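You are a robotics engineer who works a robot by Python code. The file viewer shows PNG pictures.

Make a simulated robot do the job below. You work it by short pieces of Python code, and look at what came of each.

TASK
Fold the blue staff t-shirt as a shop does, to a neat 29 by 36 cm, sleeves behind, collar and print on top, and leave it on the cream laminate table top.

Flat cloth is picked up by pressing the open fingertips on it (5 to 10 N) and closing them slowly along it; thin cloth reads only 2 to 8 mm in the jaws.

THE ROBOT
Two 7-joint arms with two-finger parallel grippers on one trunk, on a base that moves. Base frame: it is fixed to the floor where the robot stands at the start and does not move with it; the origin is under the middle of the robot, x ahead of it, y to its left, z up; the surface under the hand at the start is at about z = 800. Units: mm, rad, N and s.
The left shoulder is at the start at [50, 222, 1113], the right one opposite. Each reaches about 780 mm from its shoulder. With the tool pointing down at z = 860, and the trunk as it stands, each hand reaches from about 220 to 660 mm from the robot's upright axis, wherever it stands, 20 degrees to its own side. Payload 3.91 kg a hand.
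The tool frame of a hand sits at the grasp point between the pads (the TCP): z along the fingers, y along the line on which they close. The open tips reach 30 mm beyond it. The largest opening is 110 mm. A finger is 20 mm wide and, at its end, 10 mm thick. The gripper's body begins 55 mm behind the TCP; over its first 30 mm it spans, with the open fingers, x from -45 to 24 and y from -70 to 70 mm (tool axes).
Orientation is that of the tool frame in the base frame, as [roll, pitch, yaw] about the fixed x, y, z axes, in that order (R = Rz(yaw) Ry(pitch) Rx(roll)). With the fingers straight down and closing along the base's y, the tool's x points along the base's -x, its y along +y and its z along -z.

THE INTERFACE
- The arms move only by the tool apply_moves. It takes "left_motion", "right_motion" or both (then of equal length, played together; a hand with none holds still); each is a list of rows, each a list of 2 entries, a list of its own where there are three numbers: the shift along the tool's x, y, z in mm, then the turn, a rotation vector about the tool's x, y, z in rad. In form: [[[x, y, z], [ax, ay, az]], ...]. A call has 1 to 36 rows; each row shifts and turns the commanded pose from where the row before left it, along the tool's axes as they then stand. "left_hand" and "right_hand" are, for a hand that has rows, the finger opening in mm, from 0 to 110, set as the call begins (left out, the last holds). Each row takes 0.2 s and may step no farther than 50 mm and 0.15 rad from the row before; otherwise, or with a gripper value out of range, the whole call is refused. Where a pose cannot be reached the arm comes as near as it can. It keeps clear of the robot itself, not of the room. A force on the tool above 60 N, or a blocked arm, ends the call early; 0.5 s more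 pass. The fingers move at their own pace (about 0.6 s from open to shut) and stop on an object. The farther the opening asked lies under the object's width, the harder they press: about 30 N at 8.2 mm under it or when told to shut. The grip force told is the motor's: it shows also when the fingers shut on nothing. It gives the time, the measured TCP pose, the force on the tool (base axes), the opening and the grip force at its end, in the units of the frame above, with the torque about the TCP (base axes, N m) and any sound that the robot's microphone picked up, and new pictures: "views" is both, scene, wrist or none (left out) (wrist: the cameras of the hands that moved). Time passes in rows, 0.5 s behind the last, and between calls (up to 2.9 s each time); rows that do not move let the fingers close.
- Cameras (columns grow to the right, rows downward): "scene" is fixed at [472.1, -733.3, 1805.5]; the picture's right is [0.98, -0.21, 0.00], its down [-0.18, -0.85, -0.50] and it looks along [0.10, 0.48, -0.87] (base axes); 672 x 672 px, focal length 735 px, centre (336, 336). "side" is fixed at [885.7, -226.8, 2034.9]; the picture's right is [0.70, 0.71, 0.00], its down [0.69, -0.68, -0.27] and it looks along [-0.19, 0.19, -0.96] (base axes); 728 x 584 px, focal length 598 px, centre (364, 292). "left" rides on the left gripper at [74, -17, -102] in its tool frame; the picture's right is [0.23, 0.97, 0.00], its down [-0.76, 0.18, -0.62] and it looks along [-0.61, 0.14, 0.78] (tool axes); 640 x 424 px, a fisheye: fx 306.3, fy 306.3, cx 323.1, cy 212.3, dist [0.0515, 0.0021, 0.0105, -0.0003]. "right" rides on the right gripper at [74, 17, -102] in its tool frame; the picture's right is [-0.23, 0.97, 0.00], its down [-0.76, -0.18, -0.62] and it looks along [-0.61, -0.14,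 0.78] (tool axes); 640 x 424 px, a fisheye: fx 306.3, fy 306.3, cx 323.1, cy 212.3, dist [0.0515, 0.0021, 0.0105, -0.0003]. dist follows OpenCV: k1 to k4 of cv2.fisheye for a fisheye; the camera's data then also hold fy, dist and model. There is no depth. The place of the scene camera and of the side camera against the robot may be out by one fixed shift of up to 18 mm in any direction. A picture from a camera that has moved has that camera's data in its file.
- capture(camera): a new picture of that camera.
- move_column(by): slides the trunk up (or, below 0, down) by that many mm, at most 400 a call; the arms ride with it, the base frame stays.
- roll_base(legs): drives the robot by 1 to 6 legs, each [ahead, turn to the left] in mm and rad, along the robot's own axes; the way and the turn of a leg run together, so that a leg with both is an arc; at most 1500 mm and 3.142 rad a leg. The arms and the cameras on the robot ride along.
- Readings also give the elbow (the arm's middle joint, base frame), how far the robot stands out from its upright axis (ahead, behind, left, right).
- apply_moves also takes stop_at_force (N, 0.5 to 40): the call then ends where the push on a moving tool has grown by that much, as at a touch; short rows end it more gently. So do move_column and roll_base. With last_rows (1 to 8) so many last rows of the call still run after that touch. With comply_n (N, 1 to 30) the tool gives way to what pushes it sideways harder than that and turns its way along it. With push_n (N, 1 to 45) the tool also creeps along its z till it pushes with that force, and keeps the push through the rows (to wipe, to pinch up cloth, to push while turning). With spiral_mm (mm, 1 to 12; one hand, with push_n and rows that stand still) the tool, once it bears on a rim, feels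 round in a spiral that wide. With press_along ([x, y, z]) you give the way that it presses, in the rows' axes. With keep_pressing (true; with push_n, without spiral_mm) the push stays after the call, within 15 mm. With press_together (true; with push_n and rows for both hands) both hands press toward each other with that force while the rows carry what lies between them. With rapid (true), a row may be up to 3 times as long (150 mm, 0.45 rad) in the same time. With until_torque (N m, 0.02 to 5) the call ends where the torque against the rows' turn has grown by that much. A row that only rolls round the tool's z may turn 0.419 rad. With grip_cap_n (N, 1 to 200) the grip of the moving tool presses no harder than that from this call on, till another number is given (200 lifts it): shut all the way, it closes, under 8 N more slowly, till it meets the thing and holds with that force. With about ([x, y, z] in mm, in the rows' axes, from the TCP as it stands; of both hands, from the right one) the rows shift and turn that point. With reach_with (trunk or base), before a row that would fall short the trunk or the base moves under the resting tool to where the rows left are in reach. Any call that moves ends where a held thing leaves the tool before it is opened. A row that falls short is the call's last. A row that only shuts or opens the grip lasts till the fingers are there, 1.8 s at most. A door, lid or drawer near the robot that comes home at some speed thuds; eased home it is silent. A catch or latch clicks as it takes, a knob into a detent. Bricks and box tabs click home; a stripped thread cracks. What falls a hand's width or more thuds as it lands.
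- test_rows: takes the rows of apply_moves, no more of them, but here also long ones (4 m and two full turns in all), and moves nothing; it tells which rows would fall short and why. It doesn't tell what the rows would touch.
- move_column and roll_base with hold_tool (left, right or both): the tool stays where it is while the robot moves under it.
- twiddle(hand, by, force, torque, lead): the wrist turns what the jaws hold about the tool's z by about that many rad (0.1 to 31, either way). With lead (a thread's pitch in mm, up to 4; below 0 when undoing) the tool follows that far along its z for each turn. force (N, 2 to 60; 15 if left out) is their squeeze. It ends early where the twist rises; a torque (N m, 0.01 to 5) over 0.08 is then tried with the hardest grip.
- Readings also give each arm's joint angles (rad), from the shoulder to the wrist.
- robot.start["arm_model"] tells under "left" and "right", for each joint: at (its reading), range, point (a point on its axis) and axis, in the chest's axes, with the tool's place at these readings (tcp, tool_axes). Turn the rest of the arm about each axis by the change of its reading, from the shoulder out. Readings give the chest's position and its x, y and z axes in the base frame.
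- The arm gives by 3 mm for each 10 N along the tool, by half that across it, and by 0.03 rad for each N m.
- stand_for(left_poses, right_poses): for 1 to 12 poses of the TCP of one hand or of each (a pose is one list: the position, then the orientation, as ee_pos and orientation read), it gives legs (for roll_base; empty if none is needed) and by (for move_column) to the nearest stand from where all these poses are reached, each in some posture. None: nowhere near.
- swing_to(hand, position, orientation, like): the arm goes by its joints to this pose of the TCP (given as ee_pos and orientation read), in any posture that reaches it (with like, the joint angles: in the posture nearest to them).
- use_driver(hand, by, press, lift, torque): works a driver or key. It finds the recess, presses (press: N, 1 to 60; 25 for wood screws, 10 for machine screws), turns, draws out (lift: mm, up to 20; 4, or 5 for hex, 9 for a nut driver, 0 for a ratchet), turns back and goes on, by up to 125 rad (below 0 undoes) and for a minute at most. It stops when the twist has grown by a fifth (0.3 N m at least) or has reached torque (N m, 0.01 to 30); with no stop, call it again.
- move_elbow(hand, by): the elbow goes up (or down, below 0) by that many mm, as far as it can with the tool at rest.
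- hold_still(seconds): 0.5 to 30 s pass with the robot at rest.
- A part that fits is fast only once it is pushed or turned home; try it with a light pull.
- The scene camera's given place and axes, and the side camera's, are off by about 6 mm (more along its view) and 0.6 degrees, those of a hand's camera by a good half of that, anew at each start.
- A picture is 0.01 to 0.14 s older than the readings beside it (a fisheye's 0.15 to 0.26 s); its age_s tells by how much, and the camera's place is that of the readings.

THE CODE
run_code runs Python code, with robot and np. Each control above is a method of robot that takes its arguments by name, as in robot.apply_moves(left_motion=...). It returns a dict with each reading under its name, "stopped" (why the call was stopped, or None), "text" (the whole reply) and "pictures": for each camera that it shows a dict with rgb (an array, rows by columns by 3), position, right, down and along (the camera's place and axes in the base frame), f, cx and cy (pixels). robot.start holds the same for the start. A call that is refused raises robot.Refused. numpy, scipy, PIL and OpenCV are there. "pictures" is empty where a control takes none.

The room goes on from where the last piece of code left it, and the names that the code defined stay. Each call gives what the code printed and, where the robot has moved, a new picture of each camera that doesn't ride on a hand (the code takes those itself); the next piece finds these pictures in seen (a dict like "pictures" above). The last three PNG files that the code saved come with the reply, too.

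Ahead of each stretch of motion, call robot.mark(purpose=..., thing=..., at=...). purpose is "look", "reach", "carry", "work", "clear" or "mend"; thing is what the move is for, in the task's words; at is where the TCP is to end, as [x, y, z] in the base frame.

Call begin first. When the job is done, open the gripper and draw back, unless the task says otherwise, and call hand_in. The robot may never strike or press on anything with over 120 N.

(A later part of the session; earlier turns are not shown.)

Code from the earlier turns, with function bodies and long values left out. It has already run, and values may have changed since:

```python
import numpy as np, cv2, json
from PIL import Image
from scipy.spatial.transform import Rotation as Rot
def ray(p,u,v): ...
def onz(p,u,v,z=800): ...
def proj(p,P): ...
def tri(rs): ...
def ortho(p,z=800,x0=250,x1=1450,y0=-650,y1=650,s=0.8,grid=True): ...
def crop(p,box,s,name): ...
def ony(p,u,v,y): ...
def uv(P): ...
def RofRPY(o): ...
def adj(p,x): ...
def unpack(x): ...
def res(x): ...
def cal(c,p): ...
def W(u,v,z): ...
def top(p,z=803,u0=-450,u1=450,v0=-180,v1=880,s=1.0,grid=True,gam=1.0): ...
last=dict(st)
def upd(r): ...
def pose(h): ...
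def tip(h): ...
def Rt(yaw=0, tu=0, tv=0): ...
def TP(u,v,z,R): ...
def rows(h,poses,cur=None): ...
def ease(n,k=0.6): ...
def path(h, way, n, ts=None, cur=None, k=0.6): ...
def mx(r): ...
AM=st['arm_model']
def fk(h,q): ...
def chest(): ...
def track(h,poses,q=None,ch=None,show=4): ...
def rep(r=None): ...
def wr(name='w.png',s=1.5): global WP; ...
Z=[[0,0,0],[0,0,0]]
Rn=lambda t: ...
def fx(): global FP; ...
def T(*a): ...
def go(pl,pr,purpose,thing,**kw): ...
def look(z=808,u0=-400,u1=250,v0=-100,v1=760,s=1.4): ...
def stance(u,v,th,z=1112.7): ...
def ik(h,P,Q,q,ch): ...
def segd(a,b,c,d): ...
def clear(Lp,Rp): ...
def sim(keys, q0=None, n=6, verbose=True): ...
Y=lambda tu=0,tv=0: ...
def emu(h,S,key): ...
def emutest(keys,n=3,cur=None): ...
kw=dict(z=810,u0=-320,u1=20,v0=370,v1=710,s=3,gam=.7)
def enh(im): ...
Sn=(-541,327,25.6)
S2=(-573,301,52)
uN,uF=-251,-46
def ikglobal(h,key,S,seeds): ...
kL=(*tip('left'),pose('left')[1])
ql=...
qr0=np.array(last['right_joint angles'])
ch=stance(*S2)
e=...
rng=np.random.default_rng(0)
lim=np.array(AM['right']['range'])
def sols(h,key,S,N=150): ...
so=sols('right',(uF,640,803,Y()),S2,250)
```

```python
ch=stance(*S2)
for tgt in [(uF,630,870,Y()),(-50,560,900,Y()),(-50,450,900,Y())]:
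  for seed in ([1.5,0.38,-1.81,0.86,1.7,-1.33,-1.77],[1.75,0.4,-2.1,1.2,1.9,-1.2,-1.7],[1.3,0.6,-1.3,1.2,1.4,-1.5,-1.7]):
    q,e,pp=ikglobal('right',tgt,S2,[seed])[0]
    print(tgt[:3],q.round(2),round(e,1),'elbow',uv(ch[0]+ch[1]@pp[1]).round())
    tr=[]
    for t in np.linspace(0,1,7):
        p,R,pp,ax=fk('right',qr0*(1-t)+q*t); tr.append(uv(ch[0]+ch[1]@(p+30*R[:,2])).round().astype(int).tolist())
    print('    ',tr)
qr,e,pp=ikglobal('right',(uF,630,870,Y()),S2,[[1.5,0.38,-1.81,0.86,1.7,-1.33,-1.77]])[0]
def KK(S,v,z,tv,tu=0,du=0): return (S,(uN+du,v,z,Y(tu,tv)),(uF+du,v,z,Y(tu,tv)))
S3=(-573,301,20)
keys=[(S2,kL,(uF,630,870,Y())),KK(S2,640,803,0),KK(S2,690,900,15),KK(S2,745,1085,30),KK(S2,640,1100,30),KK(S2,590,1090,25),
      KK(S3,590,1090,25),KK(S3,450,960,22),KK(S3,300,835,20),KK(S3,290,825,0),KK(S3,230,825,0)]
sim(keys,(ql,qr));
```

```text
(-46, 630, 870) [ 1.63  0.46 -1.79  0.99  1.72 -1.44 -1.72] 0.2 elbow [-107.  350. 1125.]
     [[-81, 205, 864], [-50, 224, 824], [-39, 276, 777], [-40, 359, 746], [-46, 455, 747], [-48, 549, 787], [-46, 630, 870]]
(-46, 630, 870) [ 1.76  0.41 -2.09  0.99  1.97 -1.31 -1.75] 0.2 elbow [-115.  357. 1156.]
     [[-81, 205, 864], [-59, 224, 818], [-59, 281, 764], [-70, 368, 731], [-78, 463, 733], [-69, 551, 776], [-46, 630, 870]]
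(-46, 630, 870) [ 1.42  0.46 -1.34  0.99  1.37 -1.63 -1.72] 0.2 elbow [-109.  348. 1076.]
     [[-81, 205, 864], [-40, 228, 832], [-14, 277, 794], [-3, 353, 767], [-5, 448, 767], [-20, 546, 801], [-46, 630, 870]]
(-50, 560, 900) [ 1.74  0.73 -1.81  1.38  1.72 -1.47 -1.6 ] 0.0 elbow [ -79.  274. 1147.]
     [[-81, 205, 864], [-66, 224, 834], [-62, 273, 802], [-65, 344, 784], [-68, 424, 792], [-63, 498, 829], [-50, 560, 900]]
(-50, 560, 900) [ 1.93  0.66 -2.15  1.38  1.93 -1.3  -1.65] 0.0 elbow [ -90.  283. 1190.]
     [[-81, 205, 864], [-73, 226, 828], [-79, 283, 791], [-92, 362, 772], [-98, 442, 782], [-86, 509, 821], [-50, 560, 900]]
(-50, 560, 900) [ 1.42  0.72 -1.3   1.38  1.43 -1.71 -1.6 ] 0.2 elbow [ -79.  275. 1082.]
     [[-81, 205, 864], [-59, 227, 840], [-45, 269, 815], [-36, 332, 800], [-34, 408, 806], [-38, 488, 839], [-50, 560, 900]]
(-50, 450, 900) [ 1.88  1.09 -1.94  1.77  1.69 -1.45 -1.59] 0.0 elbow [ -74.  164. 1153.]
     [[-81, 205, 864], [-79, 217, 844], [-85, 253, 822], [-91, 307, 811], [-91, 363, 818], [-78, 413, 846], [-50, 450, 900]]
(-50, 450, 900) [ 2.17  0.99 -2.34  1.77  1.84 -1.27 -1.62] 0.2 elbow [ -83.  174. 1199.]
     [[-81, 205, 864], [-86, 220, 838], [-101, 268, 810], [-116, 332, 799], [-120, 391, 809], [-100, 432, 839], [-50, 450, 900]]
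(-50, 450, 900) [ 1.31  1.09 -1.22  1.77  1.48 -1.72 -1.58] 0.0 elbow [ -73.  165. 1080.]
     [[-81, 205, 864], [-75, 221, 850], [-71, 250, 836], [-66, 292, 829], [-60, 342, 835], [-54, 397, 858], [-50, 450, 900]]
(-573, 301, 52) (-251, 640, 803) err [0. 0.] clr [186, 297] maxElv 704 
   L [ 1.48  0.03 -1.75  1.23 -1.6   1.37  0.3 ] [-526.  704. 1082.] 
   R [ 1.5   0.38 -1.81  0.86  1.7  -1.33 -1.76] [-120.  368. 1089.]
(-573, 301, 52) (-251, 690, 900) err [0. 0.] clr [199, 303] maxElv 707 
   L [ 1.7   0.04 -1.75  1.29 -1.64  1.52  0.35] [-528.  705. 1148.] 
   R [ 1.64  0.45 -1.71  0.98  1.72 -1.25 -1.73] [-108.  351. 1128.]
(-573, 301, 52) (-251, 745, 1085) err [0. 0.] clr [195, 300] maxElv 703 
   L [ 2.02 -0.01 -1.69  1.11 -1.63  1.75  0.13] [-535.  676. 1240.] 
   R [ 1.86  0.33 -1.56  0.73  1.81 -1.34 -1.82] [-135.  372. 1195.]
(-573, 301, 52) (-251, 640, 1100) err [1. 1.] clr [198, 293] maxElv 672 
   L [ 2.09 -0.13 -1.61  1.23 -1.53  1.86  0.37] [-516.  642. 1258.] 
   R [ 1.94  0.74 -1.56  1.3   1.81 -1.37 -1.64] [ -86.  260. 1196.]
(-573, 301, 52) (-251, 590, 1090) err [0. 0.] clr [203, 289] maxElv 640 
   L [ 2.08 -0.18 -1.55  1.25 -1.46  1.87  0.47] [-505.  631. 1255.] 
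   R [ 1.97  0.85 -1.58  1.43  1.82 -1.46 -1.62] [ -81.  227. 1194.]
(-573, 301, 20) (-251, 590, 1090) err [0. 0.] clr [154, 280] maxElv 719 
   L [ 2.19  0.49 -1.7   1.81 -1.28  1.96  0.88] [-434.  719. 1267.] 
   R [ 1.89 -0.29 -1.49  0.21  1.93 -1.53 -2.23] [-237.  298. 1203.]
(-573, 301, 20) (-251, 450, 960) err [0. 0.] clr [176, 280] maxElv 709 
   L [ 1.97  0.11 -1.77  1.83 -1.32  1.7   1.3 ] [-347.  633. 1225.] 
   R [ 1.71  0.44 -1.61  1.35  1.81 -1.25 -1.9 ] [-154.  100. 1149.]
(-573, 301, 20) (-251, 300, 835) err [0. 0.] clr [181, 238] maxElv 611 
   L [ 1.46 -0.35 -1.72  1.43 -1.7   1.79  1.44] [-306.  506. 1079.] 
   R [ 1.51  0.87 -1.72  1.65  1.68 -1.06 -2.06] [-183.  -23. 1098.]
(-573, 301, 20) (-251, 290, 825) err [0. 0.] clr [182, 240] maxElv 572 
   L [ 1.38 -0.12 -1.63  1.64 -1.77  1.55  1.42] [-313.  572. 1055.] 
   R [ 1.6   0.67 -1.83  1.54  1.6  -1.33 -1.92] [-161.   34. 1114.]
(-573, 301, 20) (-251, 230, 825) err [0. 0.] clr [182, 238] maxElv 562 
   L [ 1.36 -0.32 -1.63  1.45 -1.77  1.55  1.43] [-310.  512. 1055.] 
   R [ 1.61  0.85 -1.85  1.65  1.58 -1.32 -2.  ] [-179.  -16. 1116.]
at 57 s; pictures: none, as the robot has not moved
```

```python
robot.mark(purpose='reach',thing='blue staff t-shirt (shoulders)',at=W(uN,640,850).round().tolist())
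r=robot.roll_base(legs=[[-42,0.45]],hold_tool='left'); rep(r)
pl=path('left',[(uN-1,615,862,Rt(150)),(uN,640,850,Y())],13,ts=[.66,1])
pr=path('right',[(-65,290,930,Rt(160)),(-58,350,945,Y())],13,ts=[.66,1])
print(mx(rows('left',pl)),mx(rows('right',pr))); track('left',pl); qr0=track('right',pr)
print(robot.test_rows(left_motion=rows('left',pl),right_motion=rows('right',pr))['text'])
```

```text
stopped: None | clock 61.8
left tip [-250.2  534.5  865.3] F [-1.4 -0.6  2.3] w 26.1 g 0.0 elbow [-495.  686. 1113.] q [ 1.58 -0.08 -1.67  1.44 -1.55  1.47 -0.95]
right tip [-80.1 202.  865.1] F [ 0.  -2.1  0.5] w 26.1 g 0.1 elbow [-195.   57. 1307.] q [ 0.1   2.33 -0.83  2.25  1.99 -0.66 -1.03]
base [-573.  309.    0.] heading 51.2 chest [154.5, -60.6, 1112.9] out [430.0, 290.0, 290.0, 530.0]
(np.float64(11.6), np.float64(0.158)) (np.float64(16.8), np.float64(0.117))
left 3 err 0 [ 1.58 -0.01 -1.67  1.42 -1.55  1.47 -0.63] elbow [-509.  700. 1113.] wrist [-252.  571. 1085.]
left 7 err 0 [ 1.58  0.05 -1.68  1.36 -1.54  1.46 -0.12] elbow [-522.  712. 1113.] wrist [-252.  614. 1082.]
left 11 err 0 [ 1.56  0.07 -1.7   1.31 -1.55  1.45  0.28] elbow [-527.  716. 1108.] wrist [-251.  638. 1072.]
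left 12 err 0 [ 1.56  0.07 -1.7   1.3  -1.55  1.44  0.34] elbow [-527.  716. 1107.] wrist [-251.  640. 1070.]
right 3 err 0 [ 0.15  2.31 -0.67  2.23  2.02 -0.83 -1.27] elbow [-197.   51. 1304.] wrist [ -73.  232. 1116.]
right 7 err 0 [ 0.07  2.21 -0.35  2.14  2.04 -1.04 -1.58] elbow [-174.   58. 1287.] wrist [ -65.  288. 1149.]
right 11 err 0 [-0.18  2.18 -0.01  2.04  2.05 -1.13 -1.79] elbow [-146.   91. 1277.] wrist [ -59.  342. 1164.]
right 12 err 0 [-0.22  2.19  0.03  2.02  2.06 -1.14 -1.83] elbow [-142.   98. 1278.] wrist [ -58.  350. 1165.]
every row is in reach
at 62 s; pictures: scene, side
```

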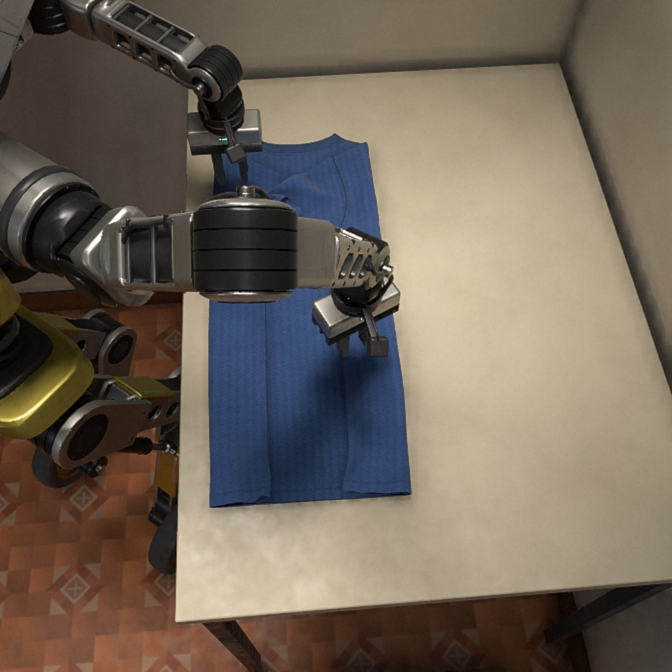

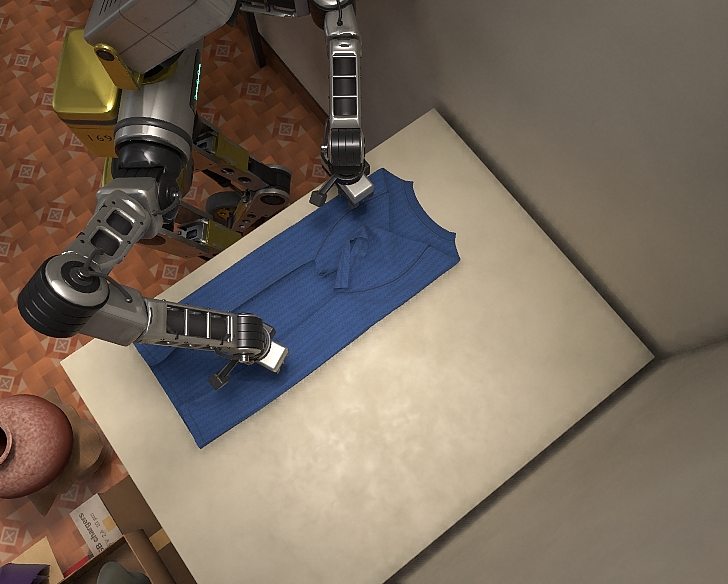

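```python
pl=path('left',[(uN-1,615,862,Rt(150)),(uN,640,845,Y())],15,ts=[.66,1])
pr=path('right',[(-68,245,935,Rt(158)),(-62,280,960,Y())],15,ts=[.66,1])
r=go(pl,pr,'reach','blue staff t-shirt (shoulders)',left_hand=48,right_hand=48)
ch=chest(); qr0=np.array(last['right_joint angles'])
for tgt in [(uF,600,950,Y()),(uF,560,940,Y()),(uF,520,930,Y())]:
    q,e,pp=ik('right',*TP(*tgt),[1.6,0.6,-1.7,1.2,1.7,-1.5,-1.7],ch)
    tr=[]
    for t in np.linspace(0,1,7):
        p,R,pp,ax=fk('right',qr0*(1-t)+q*t); tr.append(uv(ch[0]+ch[1]@(p+30*R[:,2])).round().astype(int).tolist())
    print(tgt[:3],q.round(2),round(e,1),tr)
```

```text
L (np.float64(10.1), np.float64(0.137))
left 6 err 0 [ 1.58  0.02 -1.68  1.39 -1.54  1.47 -0.37] elbow [-517.  707. 1113.] wrist [-252.  595. 1084.]
left 13 err 0 [ 1.55  0.07 -1.7   1.31 -1.55  1.44  0.29] elbow [-527.  716. 1105.] wrist [-251.  638. 1067.]
left 14 err 0 [ 1.55  0.07 -1.71  1.3  -1.55  1.43  0.34] elbow [-527.  716. 1104.] wrist [-251.  640. 1065.]
R (np.float64(10.7), np.float64(0.097))
right 6 err 0 [ 0.24  2.31 -0.68  2.22  2.05 -0.92 -1.51] elbow [-209.   37. 1303.] wrist [ -71.  229. 1136.]
right 13 err 0 [ 0.21  2.21 -0.39  2.13  2.07 -1.16 -1.95] elbow [-188.   38. 1284.] wrist [ -63.  276. 1178.]
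right 14 err 0 [ 0.2   2.2  -0.36  2.12  2.07 -1.17 -1.98] elbow [-185.   40. 1282.] wrist [ -62.  280. 1180.]
every row is in reach
stopped: None | clock 65.2
left tip [-251.3  639.9  844.4] F [-1.9 -2.3  4.5] w 48.1 g 0.1 elbow [-526.  716. 1102.] q [ 1.54  0.07 -1.7   1.29 -1.55  1.44  0.34]
right tip [-61.9 280.1 960. ] F [-2.  -2.6 -0.3] w 48.1 g 0.1 elbow [-184.   39. 1280.] q [ 0.2   2.19 -0.36  2.12  2.06 -1.19 -1.97]
base [-573.  309.    0.] heading 51.2 chest [154.4, -60.6, 1112.9] out [550.0, 290.0, 290.0, 540.0]
(-46, 600, 950) [ 1.74  0.57 -1.67  1.16  1.7  -1.62 -1.67] 0.1 [[-61, 280, 960], [-31, 287, 933], [-20, 325, 896], [-24, 392, 869], [-37, 470, 867], [-47, 542, 892], [-46, 600, 950]]
(-46, 560, 940) [ 1.74  0.72 -1.68  1.36  1.7  -1.6  -1.62] 0.2 [[-61, 280, 960], [-38, 283, 935], [-31, 317, 902], [-35, 375, 877], [-45, 444, 873], [-52, 508, 893], [-46, 560, 940]]
(-46, 520, 930) [ 1.74  0.86 -1.7   1.52  1.68 -1.58 -1.59] 0.0 [[-61, 280, 960], [-44, 280, 937], [-39, 307, 906], [-44, 358, 883], [-52, 418, 877], [-55, 474, 892], [-46, 520, 930]]
at 65 s; pictures: scene, side
```

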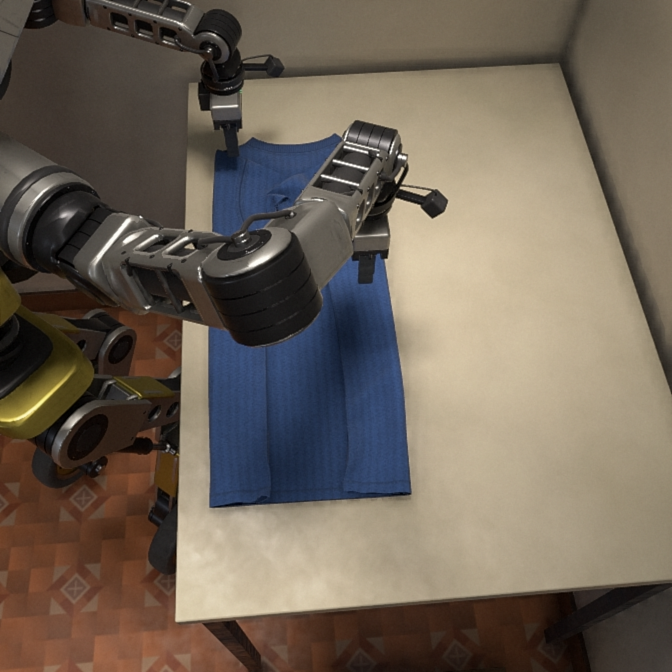

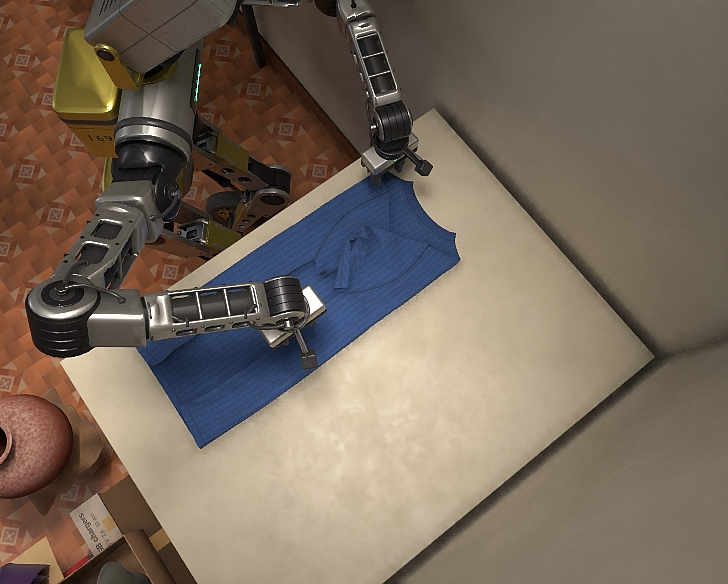

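```python
tgt=(uF,520,915,Y()); P,Q=TP(*tgt)
q,e,pp=ik('right',P,Q,[1.7,0.86,-1.7,1.52,1.68,-1.55,-1.59],chest()); print(q.round(2),e)
robot.mark(purpose='reach',thing='blue staff t-shirt (far shoulder)',at=W(uF,640,855).round().tolist())
r=robot.swing_to(hand='right',position=P.tolist(),orientation=Rot.from_matrix(Q).as_euler('xyz').tolist(),like=q.tolist()); rep(r)
if r['stopped'] is None:
    pl=path('left',[(uN,640,828,Y())],8); pr=path('right',[(uF,615,868,Y()),(uF,640,828,Y())],8)
    r=go(pl,pr,'reach','blue staff t-shirt (shoulders)')
    wr(); top(WP['left'],z=806,u0=-340,u1=-160,v0=560,v1=740,s=4,gam=.7).save('a.png'); top(WP['right'],z=806,u0=-130,u1=50,v0=560,v1=740,s=4,gam=.7).save('b.png')
```

```text
[ 1.71  0.86 -1.7   1.53  1.66 -1.55 -1.59] 0.04661701114739971
stopped: None | clock 68.6
left tip [-252.1  639.8  845.1] F [-1.5 -2.7  2.4] w 48.1 g 0.0 elbow [-526.  716. 1105.] q [ 1.56  0.07 -1.71  1.3  -1.54  1.43  0.34]
right tip [-46.3 519.7 915.4] F [-0.8 -2.1  0.5] w 48.1 g 0.1 elbow [ -70.  232. 1131.] q [ 1.66  0.87 -1.64  1.53  1.63 -1.58 -1.59]
base [-573.  309.    0.] heading 51.2 chest [154.2, -60.8, 1112.6] out [560.0, 290.0, 290.0, 500.0]
L (np.float64(2.7), np.float64(0.001))
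left 6 err 0 [ 1.53  0.06 -1.73  1.29 -1.57  1.4   0.33] elbow [-526.  714. 1097.] wrist [-251.  640. 1049.]
left 7 err 0 [ 1.53  0.06 -1.73  1.29 -1.57  1.4   0.33] elbow [-526.  714. 1096.] wrist [-251.  640. 1048.]
R (np.float64(24.3), np.float64(0.0))
right 6 err 0 [ 1.51  0.43 -1.66  0.95  1.6  -1.45 -1.73] elbow [-111.  356. 1095.] wrist [ -46.  635. 1059.]
right 7 err 0 [ 1.49  0.4  -1.67  0.9   1.59 -1.43 -1.75] elbow [-115.  363. 1089.] wrist [ -46.  640. 1048.]
every row is in reach
stopped: None | clock 70.6
left tip [-250.2  639.5  827.8] F [-1.6 -1.8  4.4] w 48.1 g 0.0 elbow [-524.  714. 1096.] q [ 1.52  0.06 -1.73  1.28 -1.56  1.4   0.33]
right tip [-45.6 640.7 827.4] F [-1.1 -2.6  0.3] w 48.1 g 0.1 elbow [-116.  364. 1085.] q [ 1.48  0.39 -1.63  0.89  1.56 -1.44 -1.75]
base [-573.  309.    0.] heading 51.2 chest [154.4, -60.6, 1112.4] out [650.0, 290.0, 290.0, 380.0]
at 71 s; pictures: scene, side, w.png, a.png, b.png
```

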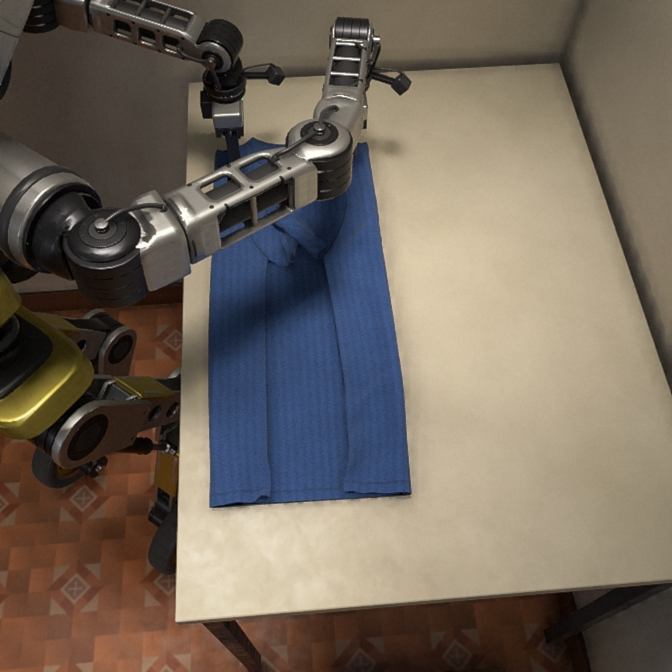

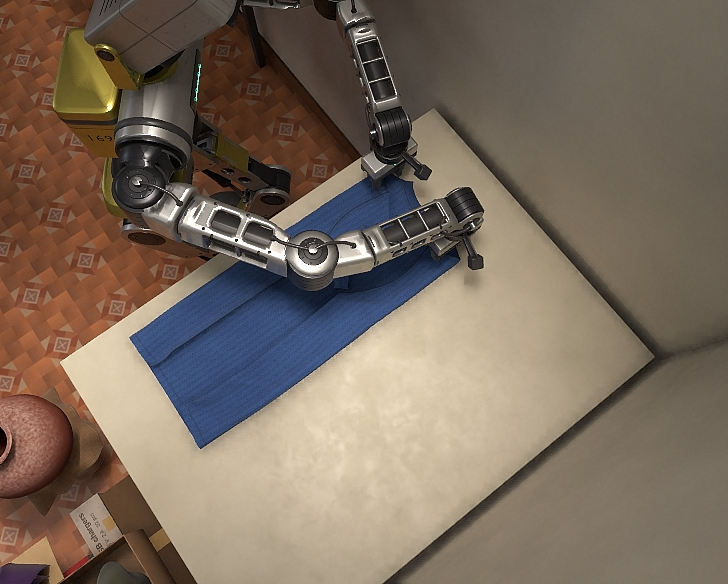

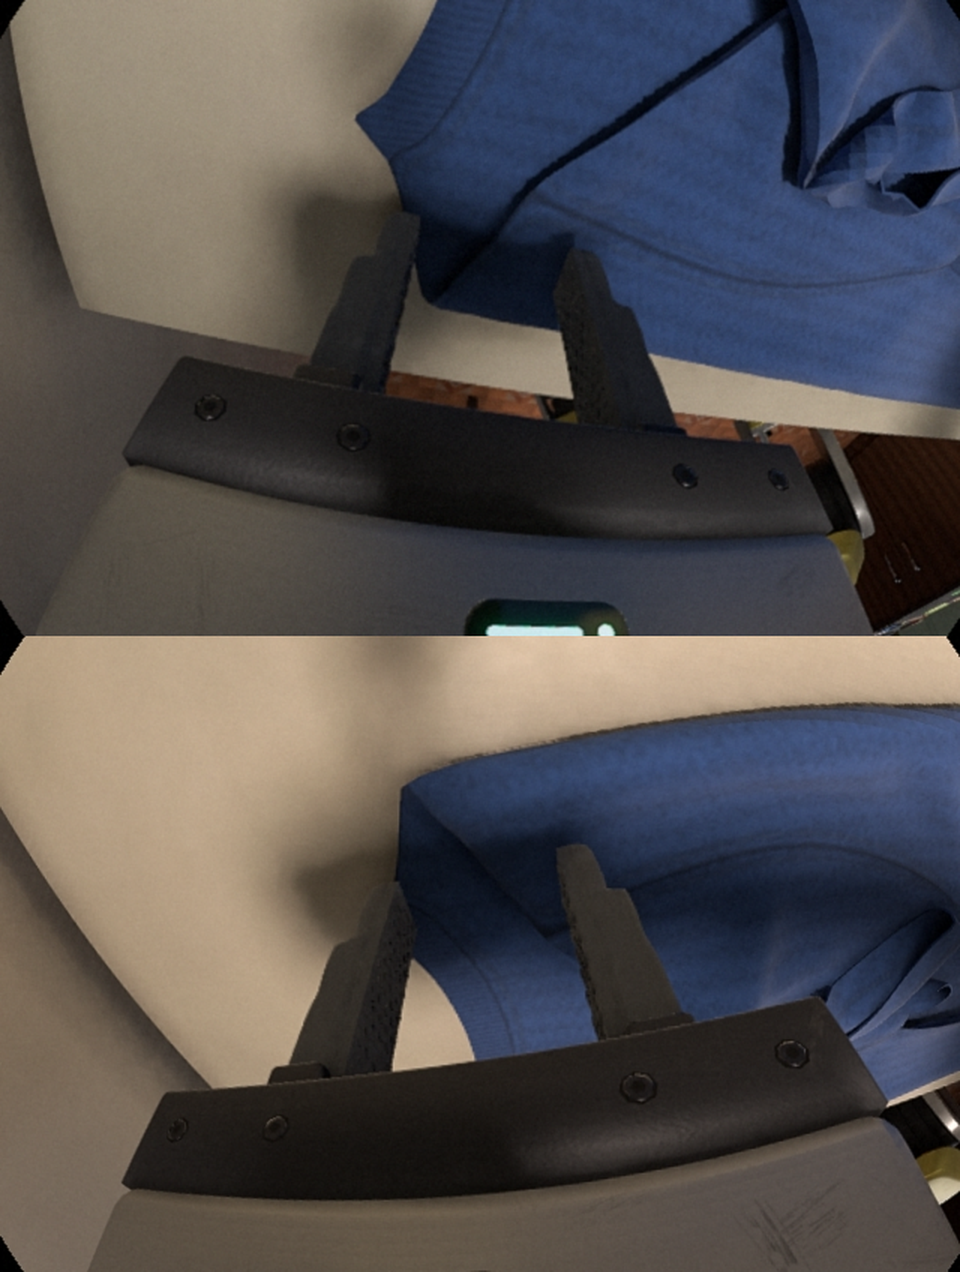

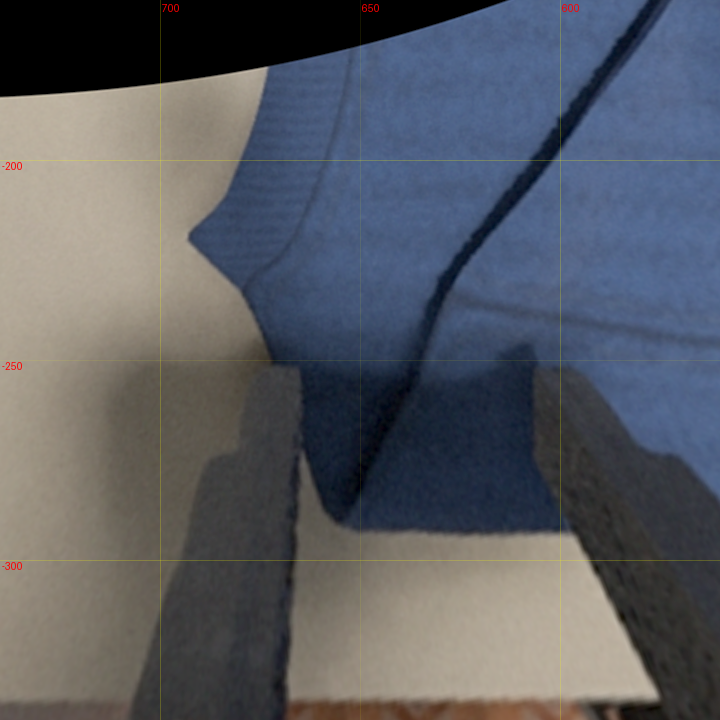

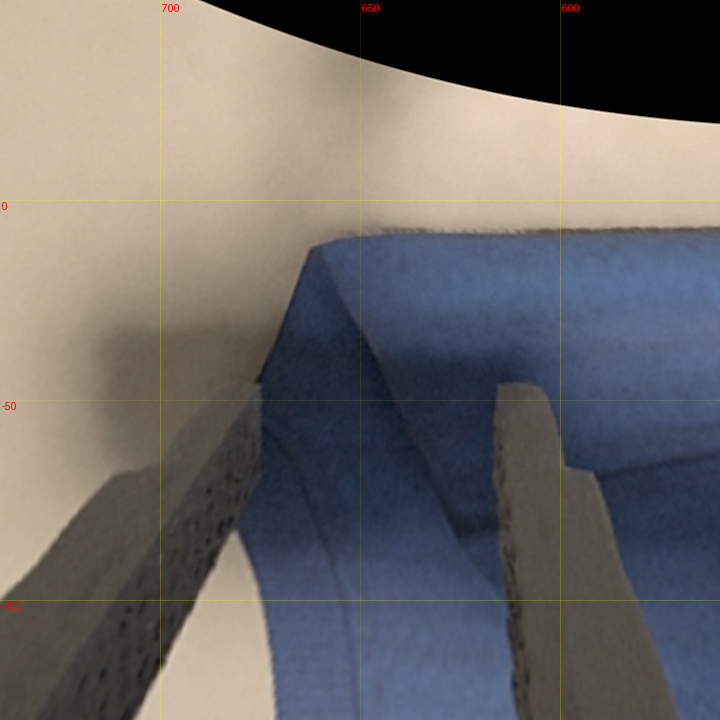

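```python
uN,uF=-252,-44
print('free',last['left_wrist_torque'],last['right_wrist_torque'])
Yp=Y(0,-2)
pl=[TP(uN,641,820,Y(0,-1)),TP(uN,642,812,Yp),TP(uN,642,807,Yp)]; pr=[TP(uF,643,820,Y(0,-1)),TP(uF,645,813,Yp),TP(uF,645,809,Yp)]
robot.mark(purpose='reach',thing='blue staff t-shirt (shoulders)',at=W(uN,642,833).round().tolist())
r=robot.apply_moves(left_motion=rows('left',pl)+[Z]*7,right_motion=rows('right',pr)+[Z]*7,push_n=10); rep(r)
print('pressed',last['left_wrist_torque'],last['right_wrist_torque'])
wr()
```

```text
free [0.22, -0.15, 0.19] [0.34, -0.23, -0.11]
stopped: None | clock 72.9
left tip [-252.2  642.   803.8] F [-2.3 -2.7  5.9] w 48.1 g 0.1 elbow [-528.  714. 1081.] q [ 1.48  0.07 -1.74  1.25 -1.58  1.36  0.3 ]
right tip [-44.3 644.4 803.1] F [ 0.  -3.3  9.7] w 48.3 g 0.8 elbow [-131.  382. 1071.] q [ 1.43  0.31 -1.63  0.74  1.55 -1.44 -1.81]
base [-573.  309.    0.] heading 51.2 chest [153.6, -61.0, 1112.5] out [660.0, 290.0, 290.0, 360.0]
pressed [0.37, -0.07, 0.1] [0.13, 0.01, -0.03]
at 73 s; pictures: scene, side, w.png
```

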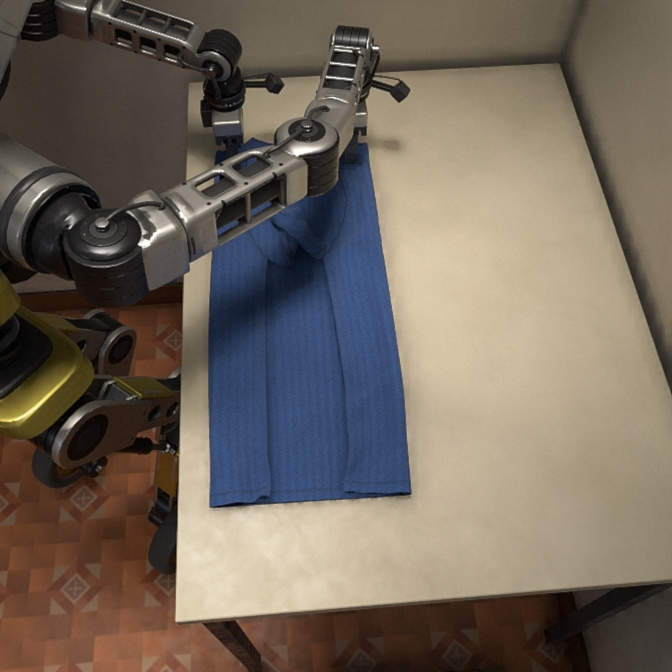

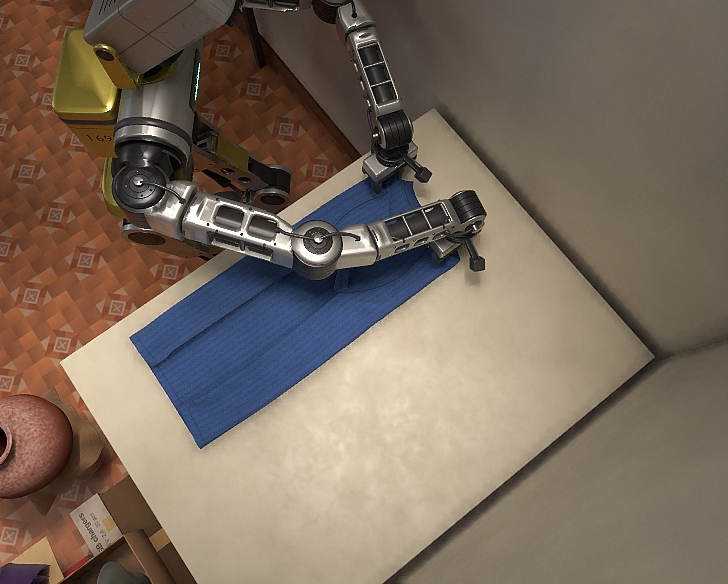

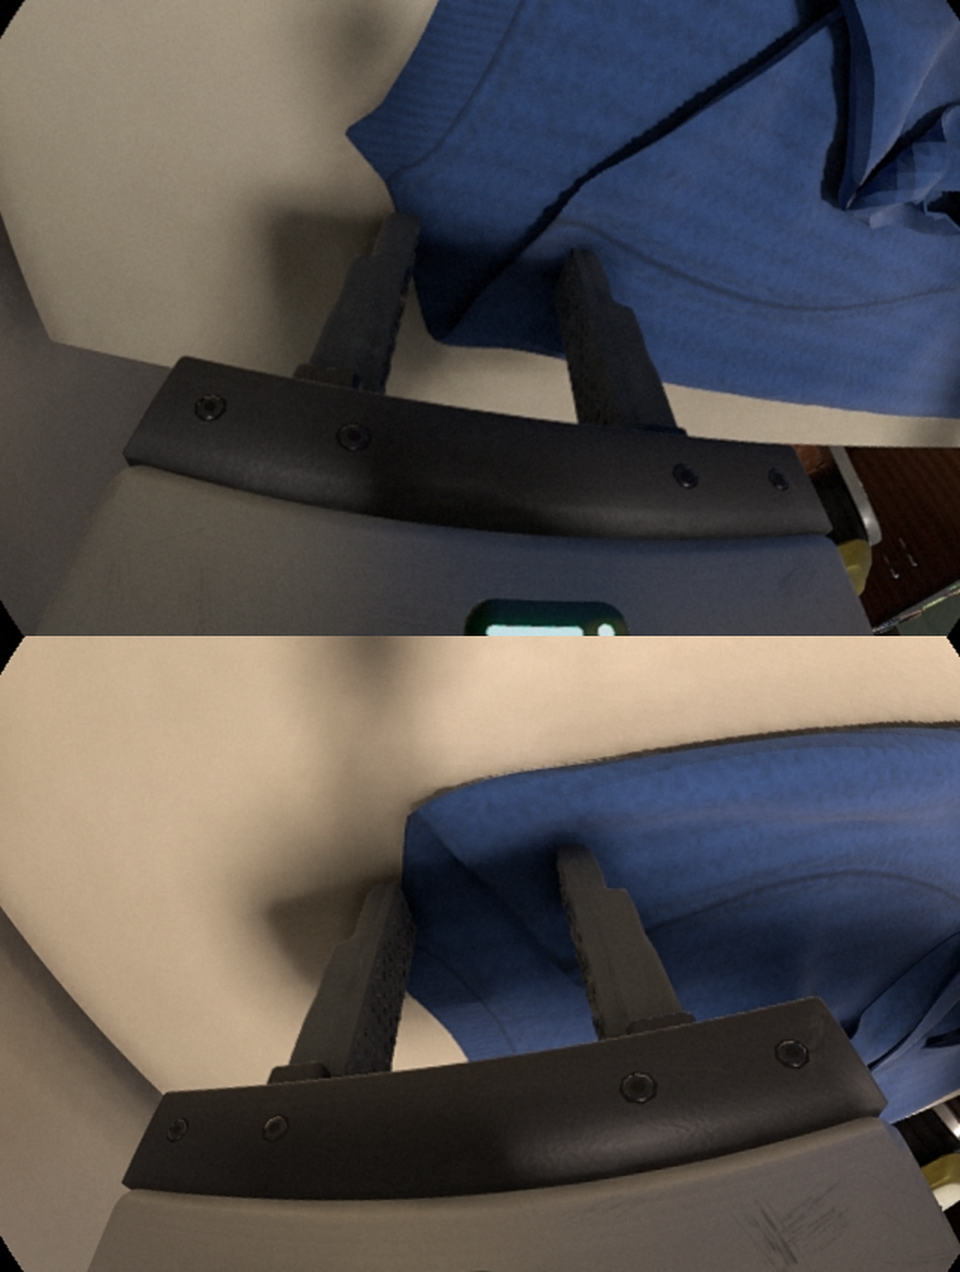

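```python
r=robot.apply_moves(left_motion=[[[0,0,1],[0,0,0]]]+[Z]*3,push_n=12); rep(r)
print('pressed',last['left_wrist_torque'],last['right_wrist_torque'])
if r['left_ft_force'][2]>9 and r['right_ft_force'][2]>6:
    robot.mark(purpose='work',thing='blue staff t-shirt (pinch up the shoulders)',at=pose('left')[0].round().tolist())
    r=robot.apply_moves(left_motion=[Z]*7,right_motion=[Z]*7,left_hand=0,right_hand=0,push_n=11,grip_cap_n=28); rep(r)
wr()
```

```text
stopped: None | clock 73.8
left tip [-252.4  641.9  802.8] F [-2.  -1.8 11.7] w 48.0 g 0.1 elbow [-528.  715. 1080.] q [ 1.47  0.07 -1.74  1.25 -1.58  1.36  0.3 ]
right tip [-44.2 644.4 803.1] F [-0.5 -2.9  9.6] w 48.3 g 0.4 elbow [-131.  382. 1071.] q [ 1.43  0.31 -1.63  0.74  1.55 -1.44 -1.81]
base [-573.  309.    0.] heading 51.2 chest [153.3, -61.1, 1112.5] out [660.0, 290.0, 290.0, 360.0]
pressed [0.27, 0.03, 0.14] [0.1, -0.06, -0.05]
stopped: None | clock 80.2
left tip [-251.7  641.1  803.6] F [-0.6 -2.4 10.8] w 6.9 g 19.4 elbow [-528.  714. 1080.] q [ 1.47  0.07 -1.74  1.25 -1.58  1.35  0.3 ]
right tip [-43.5 644.  803.7] F [-0.6 -3.7 11.1] w 4.1 g 7.5 elbow [-130.  380. 1071.] q [ 1.43  0.32 -1.63  0.75  1.54 -1.44 -1.8 ]
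base [-573.  309.    0.] heading 51.2 chest [153.2, -61.3, 1112.5] out [660.0, 290.0, 290.0, 360.0]
at 80 s; pictures: scene, side, w.png
```

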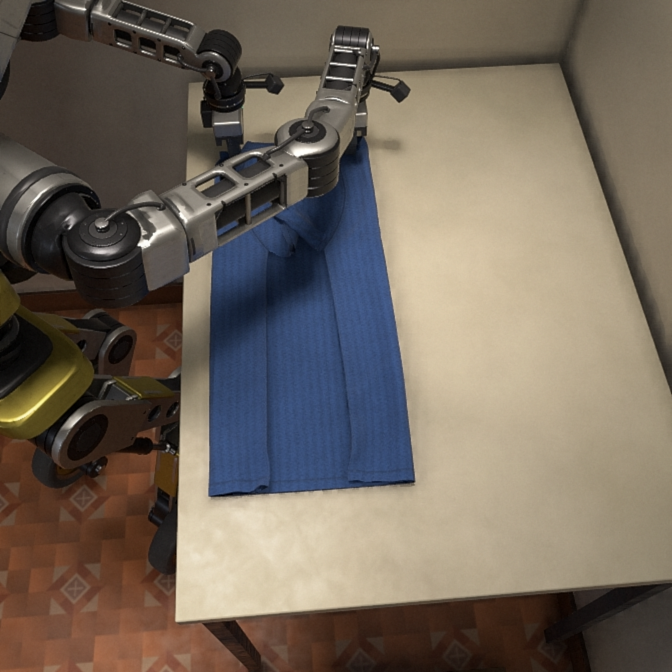

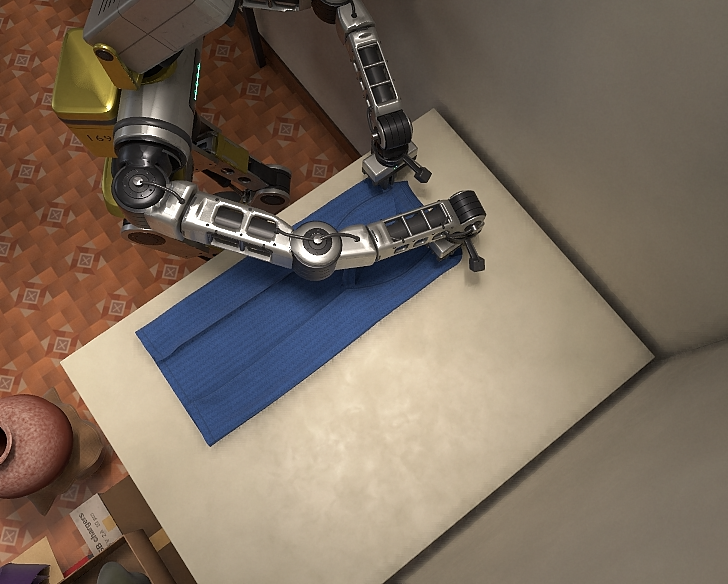

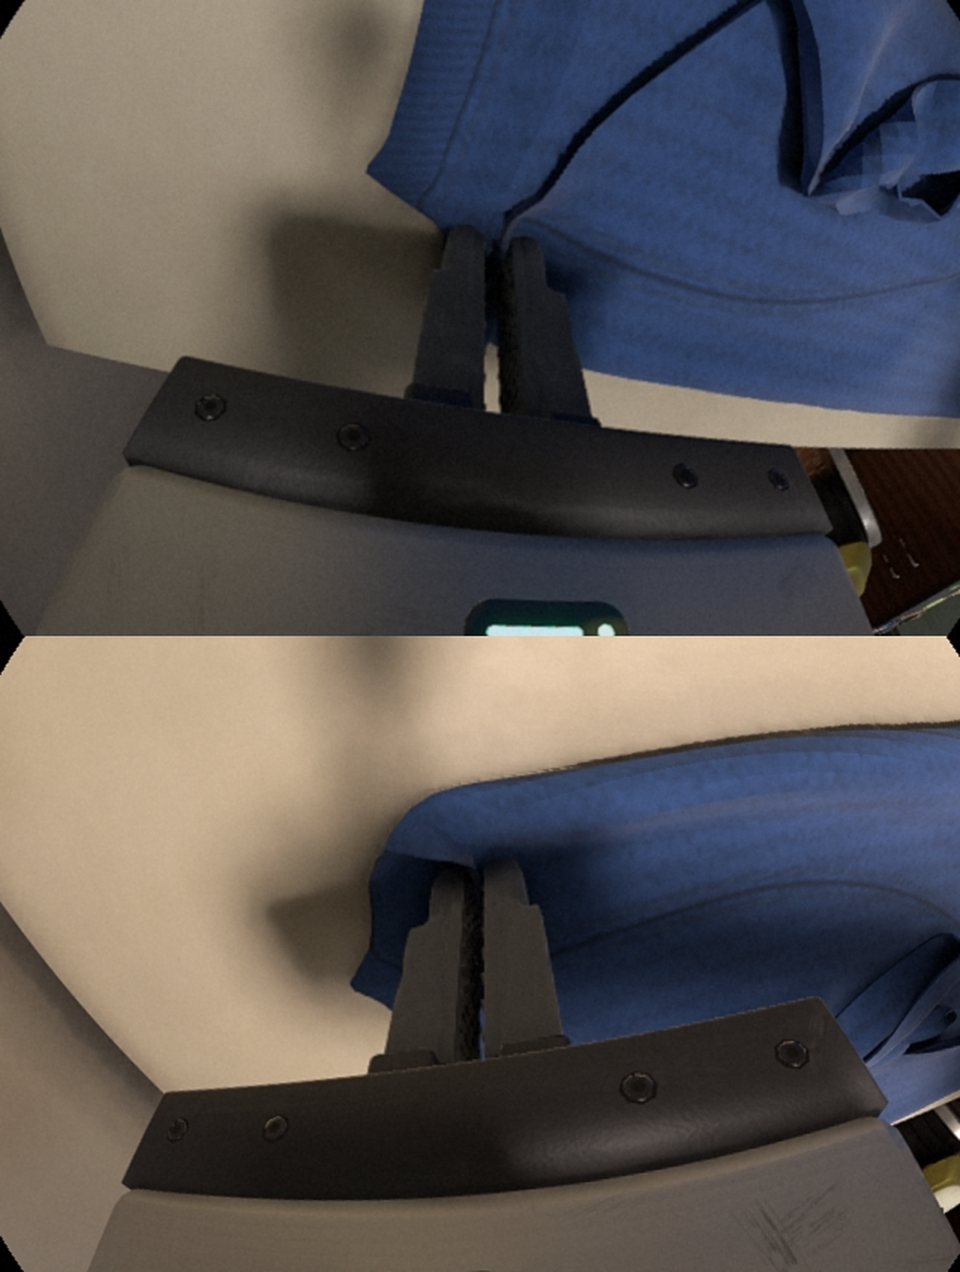

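```python
crop(WP['right'],(200,70,420,290),5,'a.png'); crop(WP['left'],(220,70,440,290),5,'b.png')
top(WP['right'],z=805,u0=-130,u1=50,v0=560,v1=740,s=4,gam=.6).save('c.png')
print(r['text'])
```

```text
clock: 80.2
left_ee_pos: [516.9, 229.9, 833.6]
left_orientation: [3.11, -0.01, -0.136]
left_ft_force: [-0.6, -2.4, 10.8]
left_mean force: [-0.7, -2.38, 10.85]
left_wrist_torque: [0.12, -0.05, 0.16]
left_width: 6.9
left_grasp_force: 19.4
left_joint angles: [1.473, 0.068, -1.742, 1.255, -1.58, 1.354, 0.298]
left_elbow: [253.0, 339.0, 1080.0]
right_ee_pos: [723.7, 204.5, 833.7]
right_orientation: [3.108, -0.005, -0.14]
right_ft_force: [-0.6, -3.7, 11.1]
right_mean force: [-0.49, -3.58, 11.09]
right_wrist_torque: [0.28, 0.0, -0.09]
right_width: 4.1
right_grasp_force: 7.5
right_joint angles: [1.431, 0.319, -1.63, 0.754, 1.541, -1.435, -1.803]
right_elbow: [602.0, -46.0, 1071.0]
left joints allow a turn about the tool's z of: [3.142, -2.618]
right joints allow a turn about the tool's z of: [4.712, -1.047]
trunk travel left (down, up): [-355.0, 128.0]
robot x, y, heading: [154.0, -56.7, 0.757]
stands out: [660.0, 290.0, 290.0, 360.0]
chest position: [153.2, -61.3, 1112.5]
chest axes: [[0.7268, 0.6868, 0.0017], [-0.6868, 0.7268, -0.0003], [-0.0014, -0.0009, 1.0]]
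stops so far: 1
at 80 s; pictures: a.png, b.png, c.png
```

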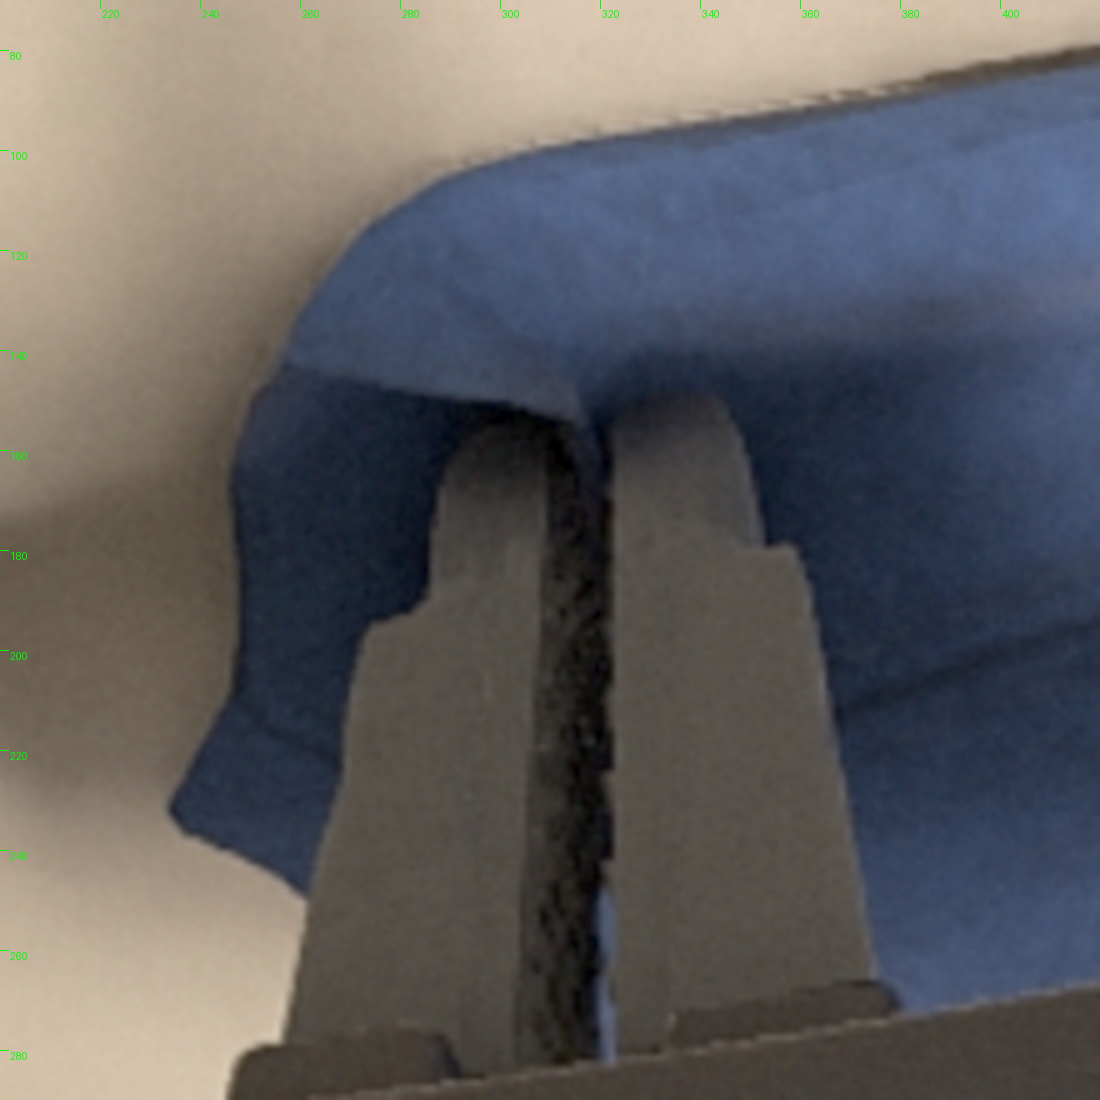

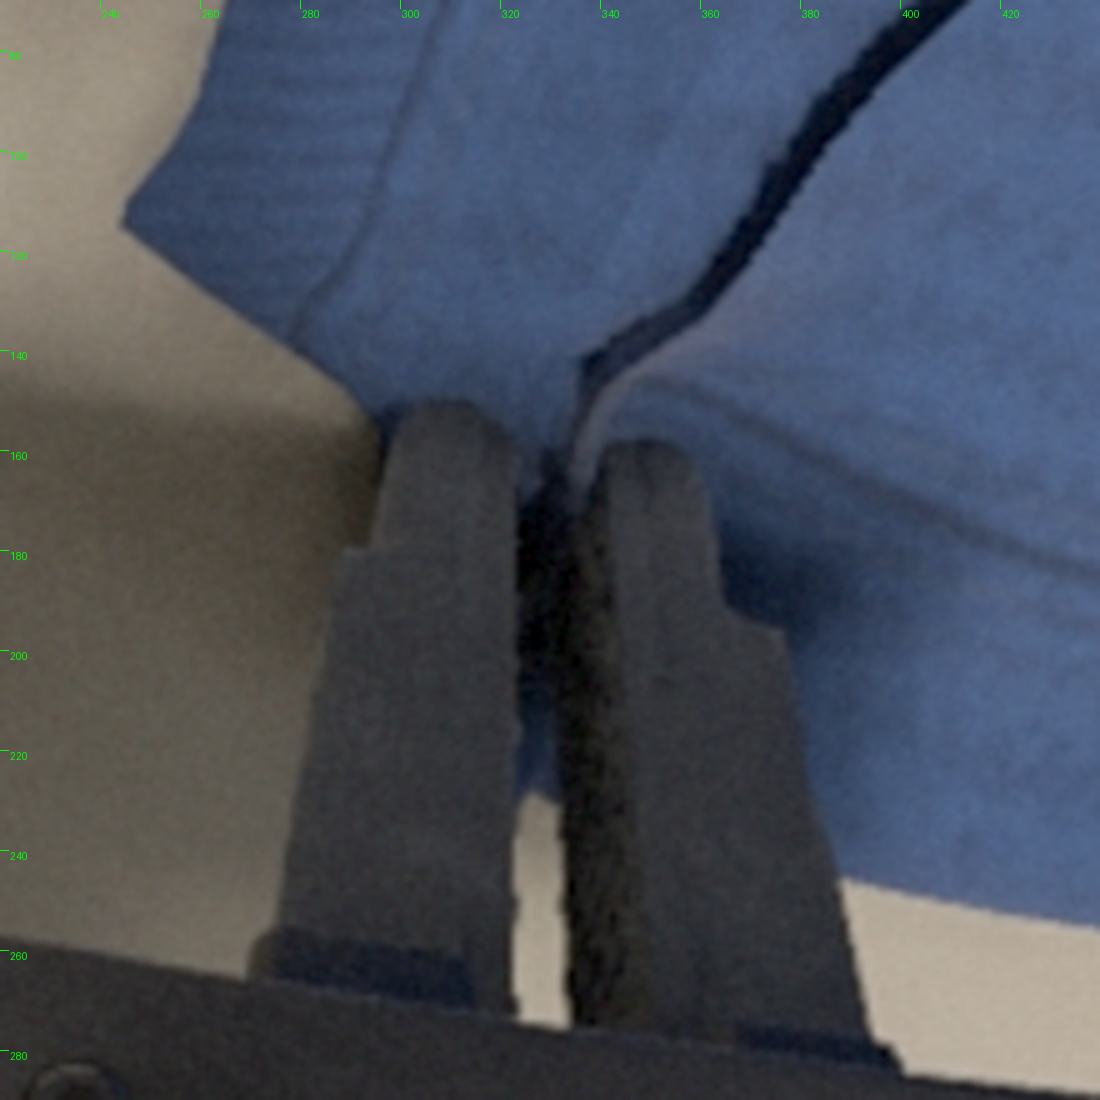

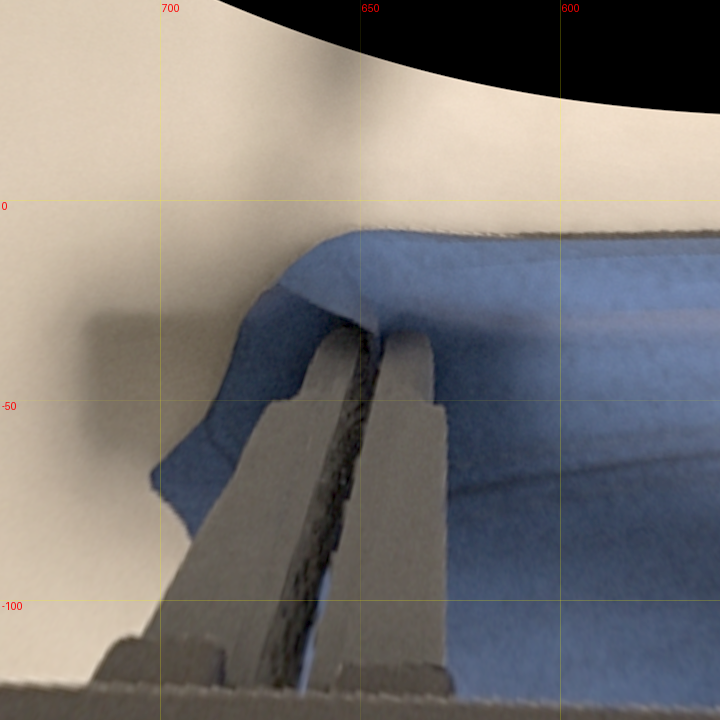

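```python
r=robot.hold_still(seconds=0.5); rep(r)
fx(); top(FP['side'],z=806,u0=-400,u1=150,v0=-60,v1=800,s=1.4,gam=.8).save('a.png')
```

```text
stopped: None | clock 80.7
left tip [-251.7  641.1  803.6] F [-0.6 -2.4 10.8] w 6.9 g 19.5 elbow [-528.  714. 1080.] q [ 1.47  0.07 -1.74  1.25 -1.58  1.35  0.3 ]
right tip [-43.5 644.  803.7] F [-0.5 -3.6 11.2] w 4.1 g 7.9 elbow [-130.  380. 1071.] q [ 1.43  0.32 -1.63  0.75  1.54 -1.44 -1.8 ]
base [-573.  309.    0.] heading 51.2 chest [153.2, -61.3, 1112.5] out [660.0, 290.0, 290.0, 360.0]
at 81 s; pictures: scene, side, a.png
```

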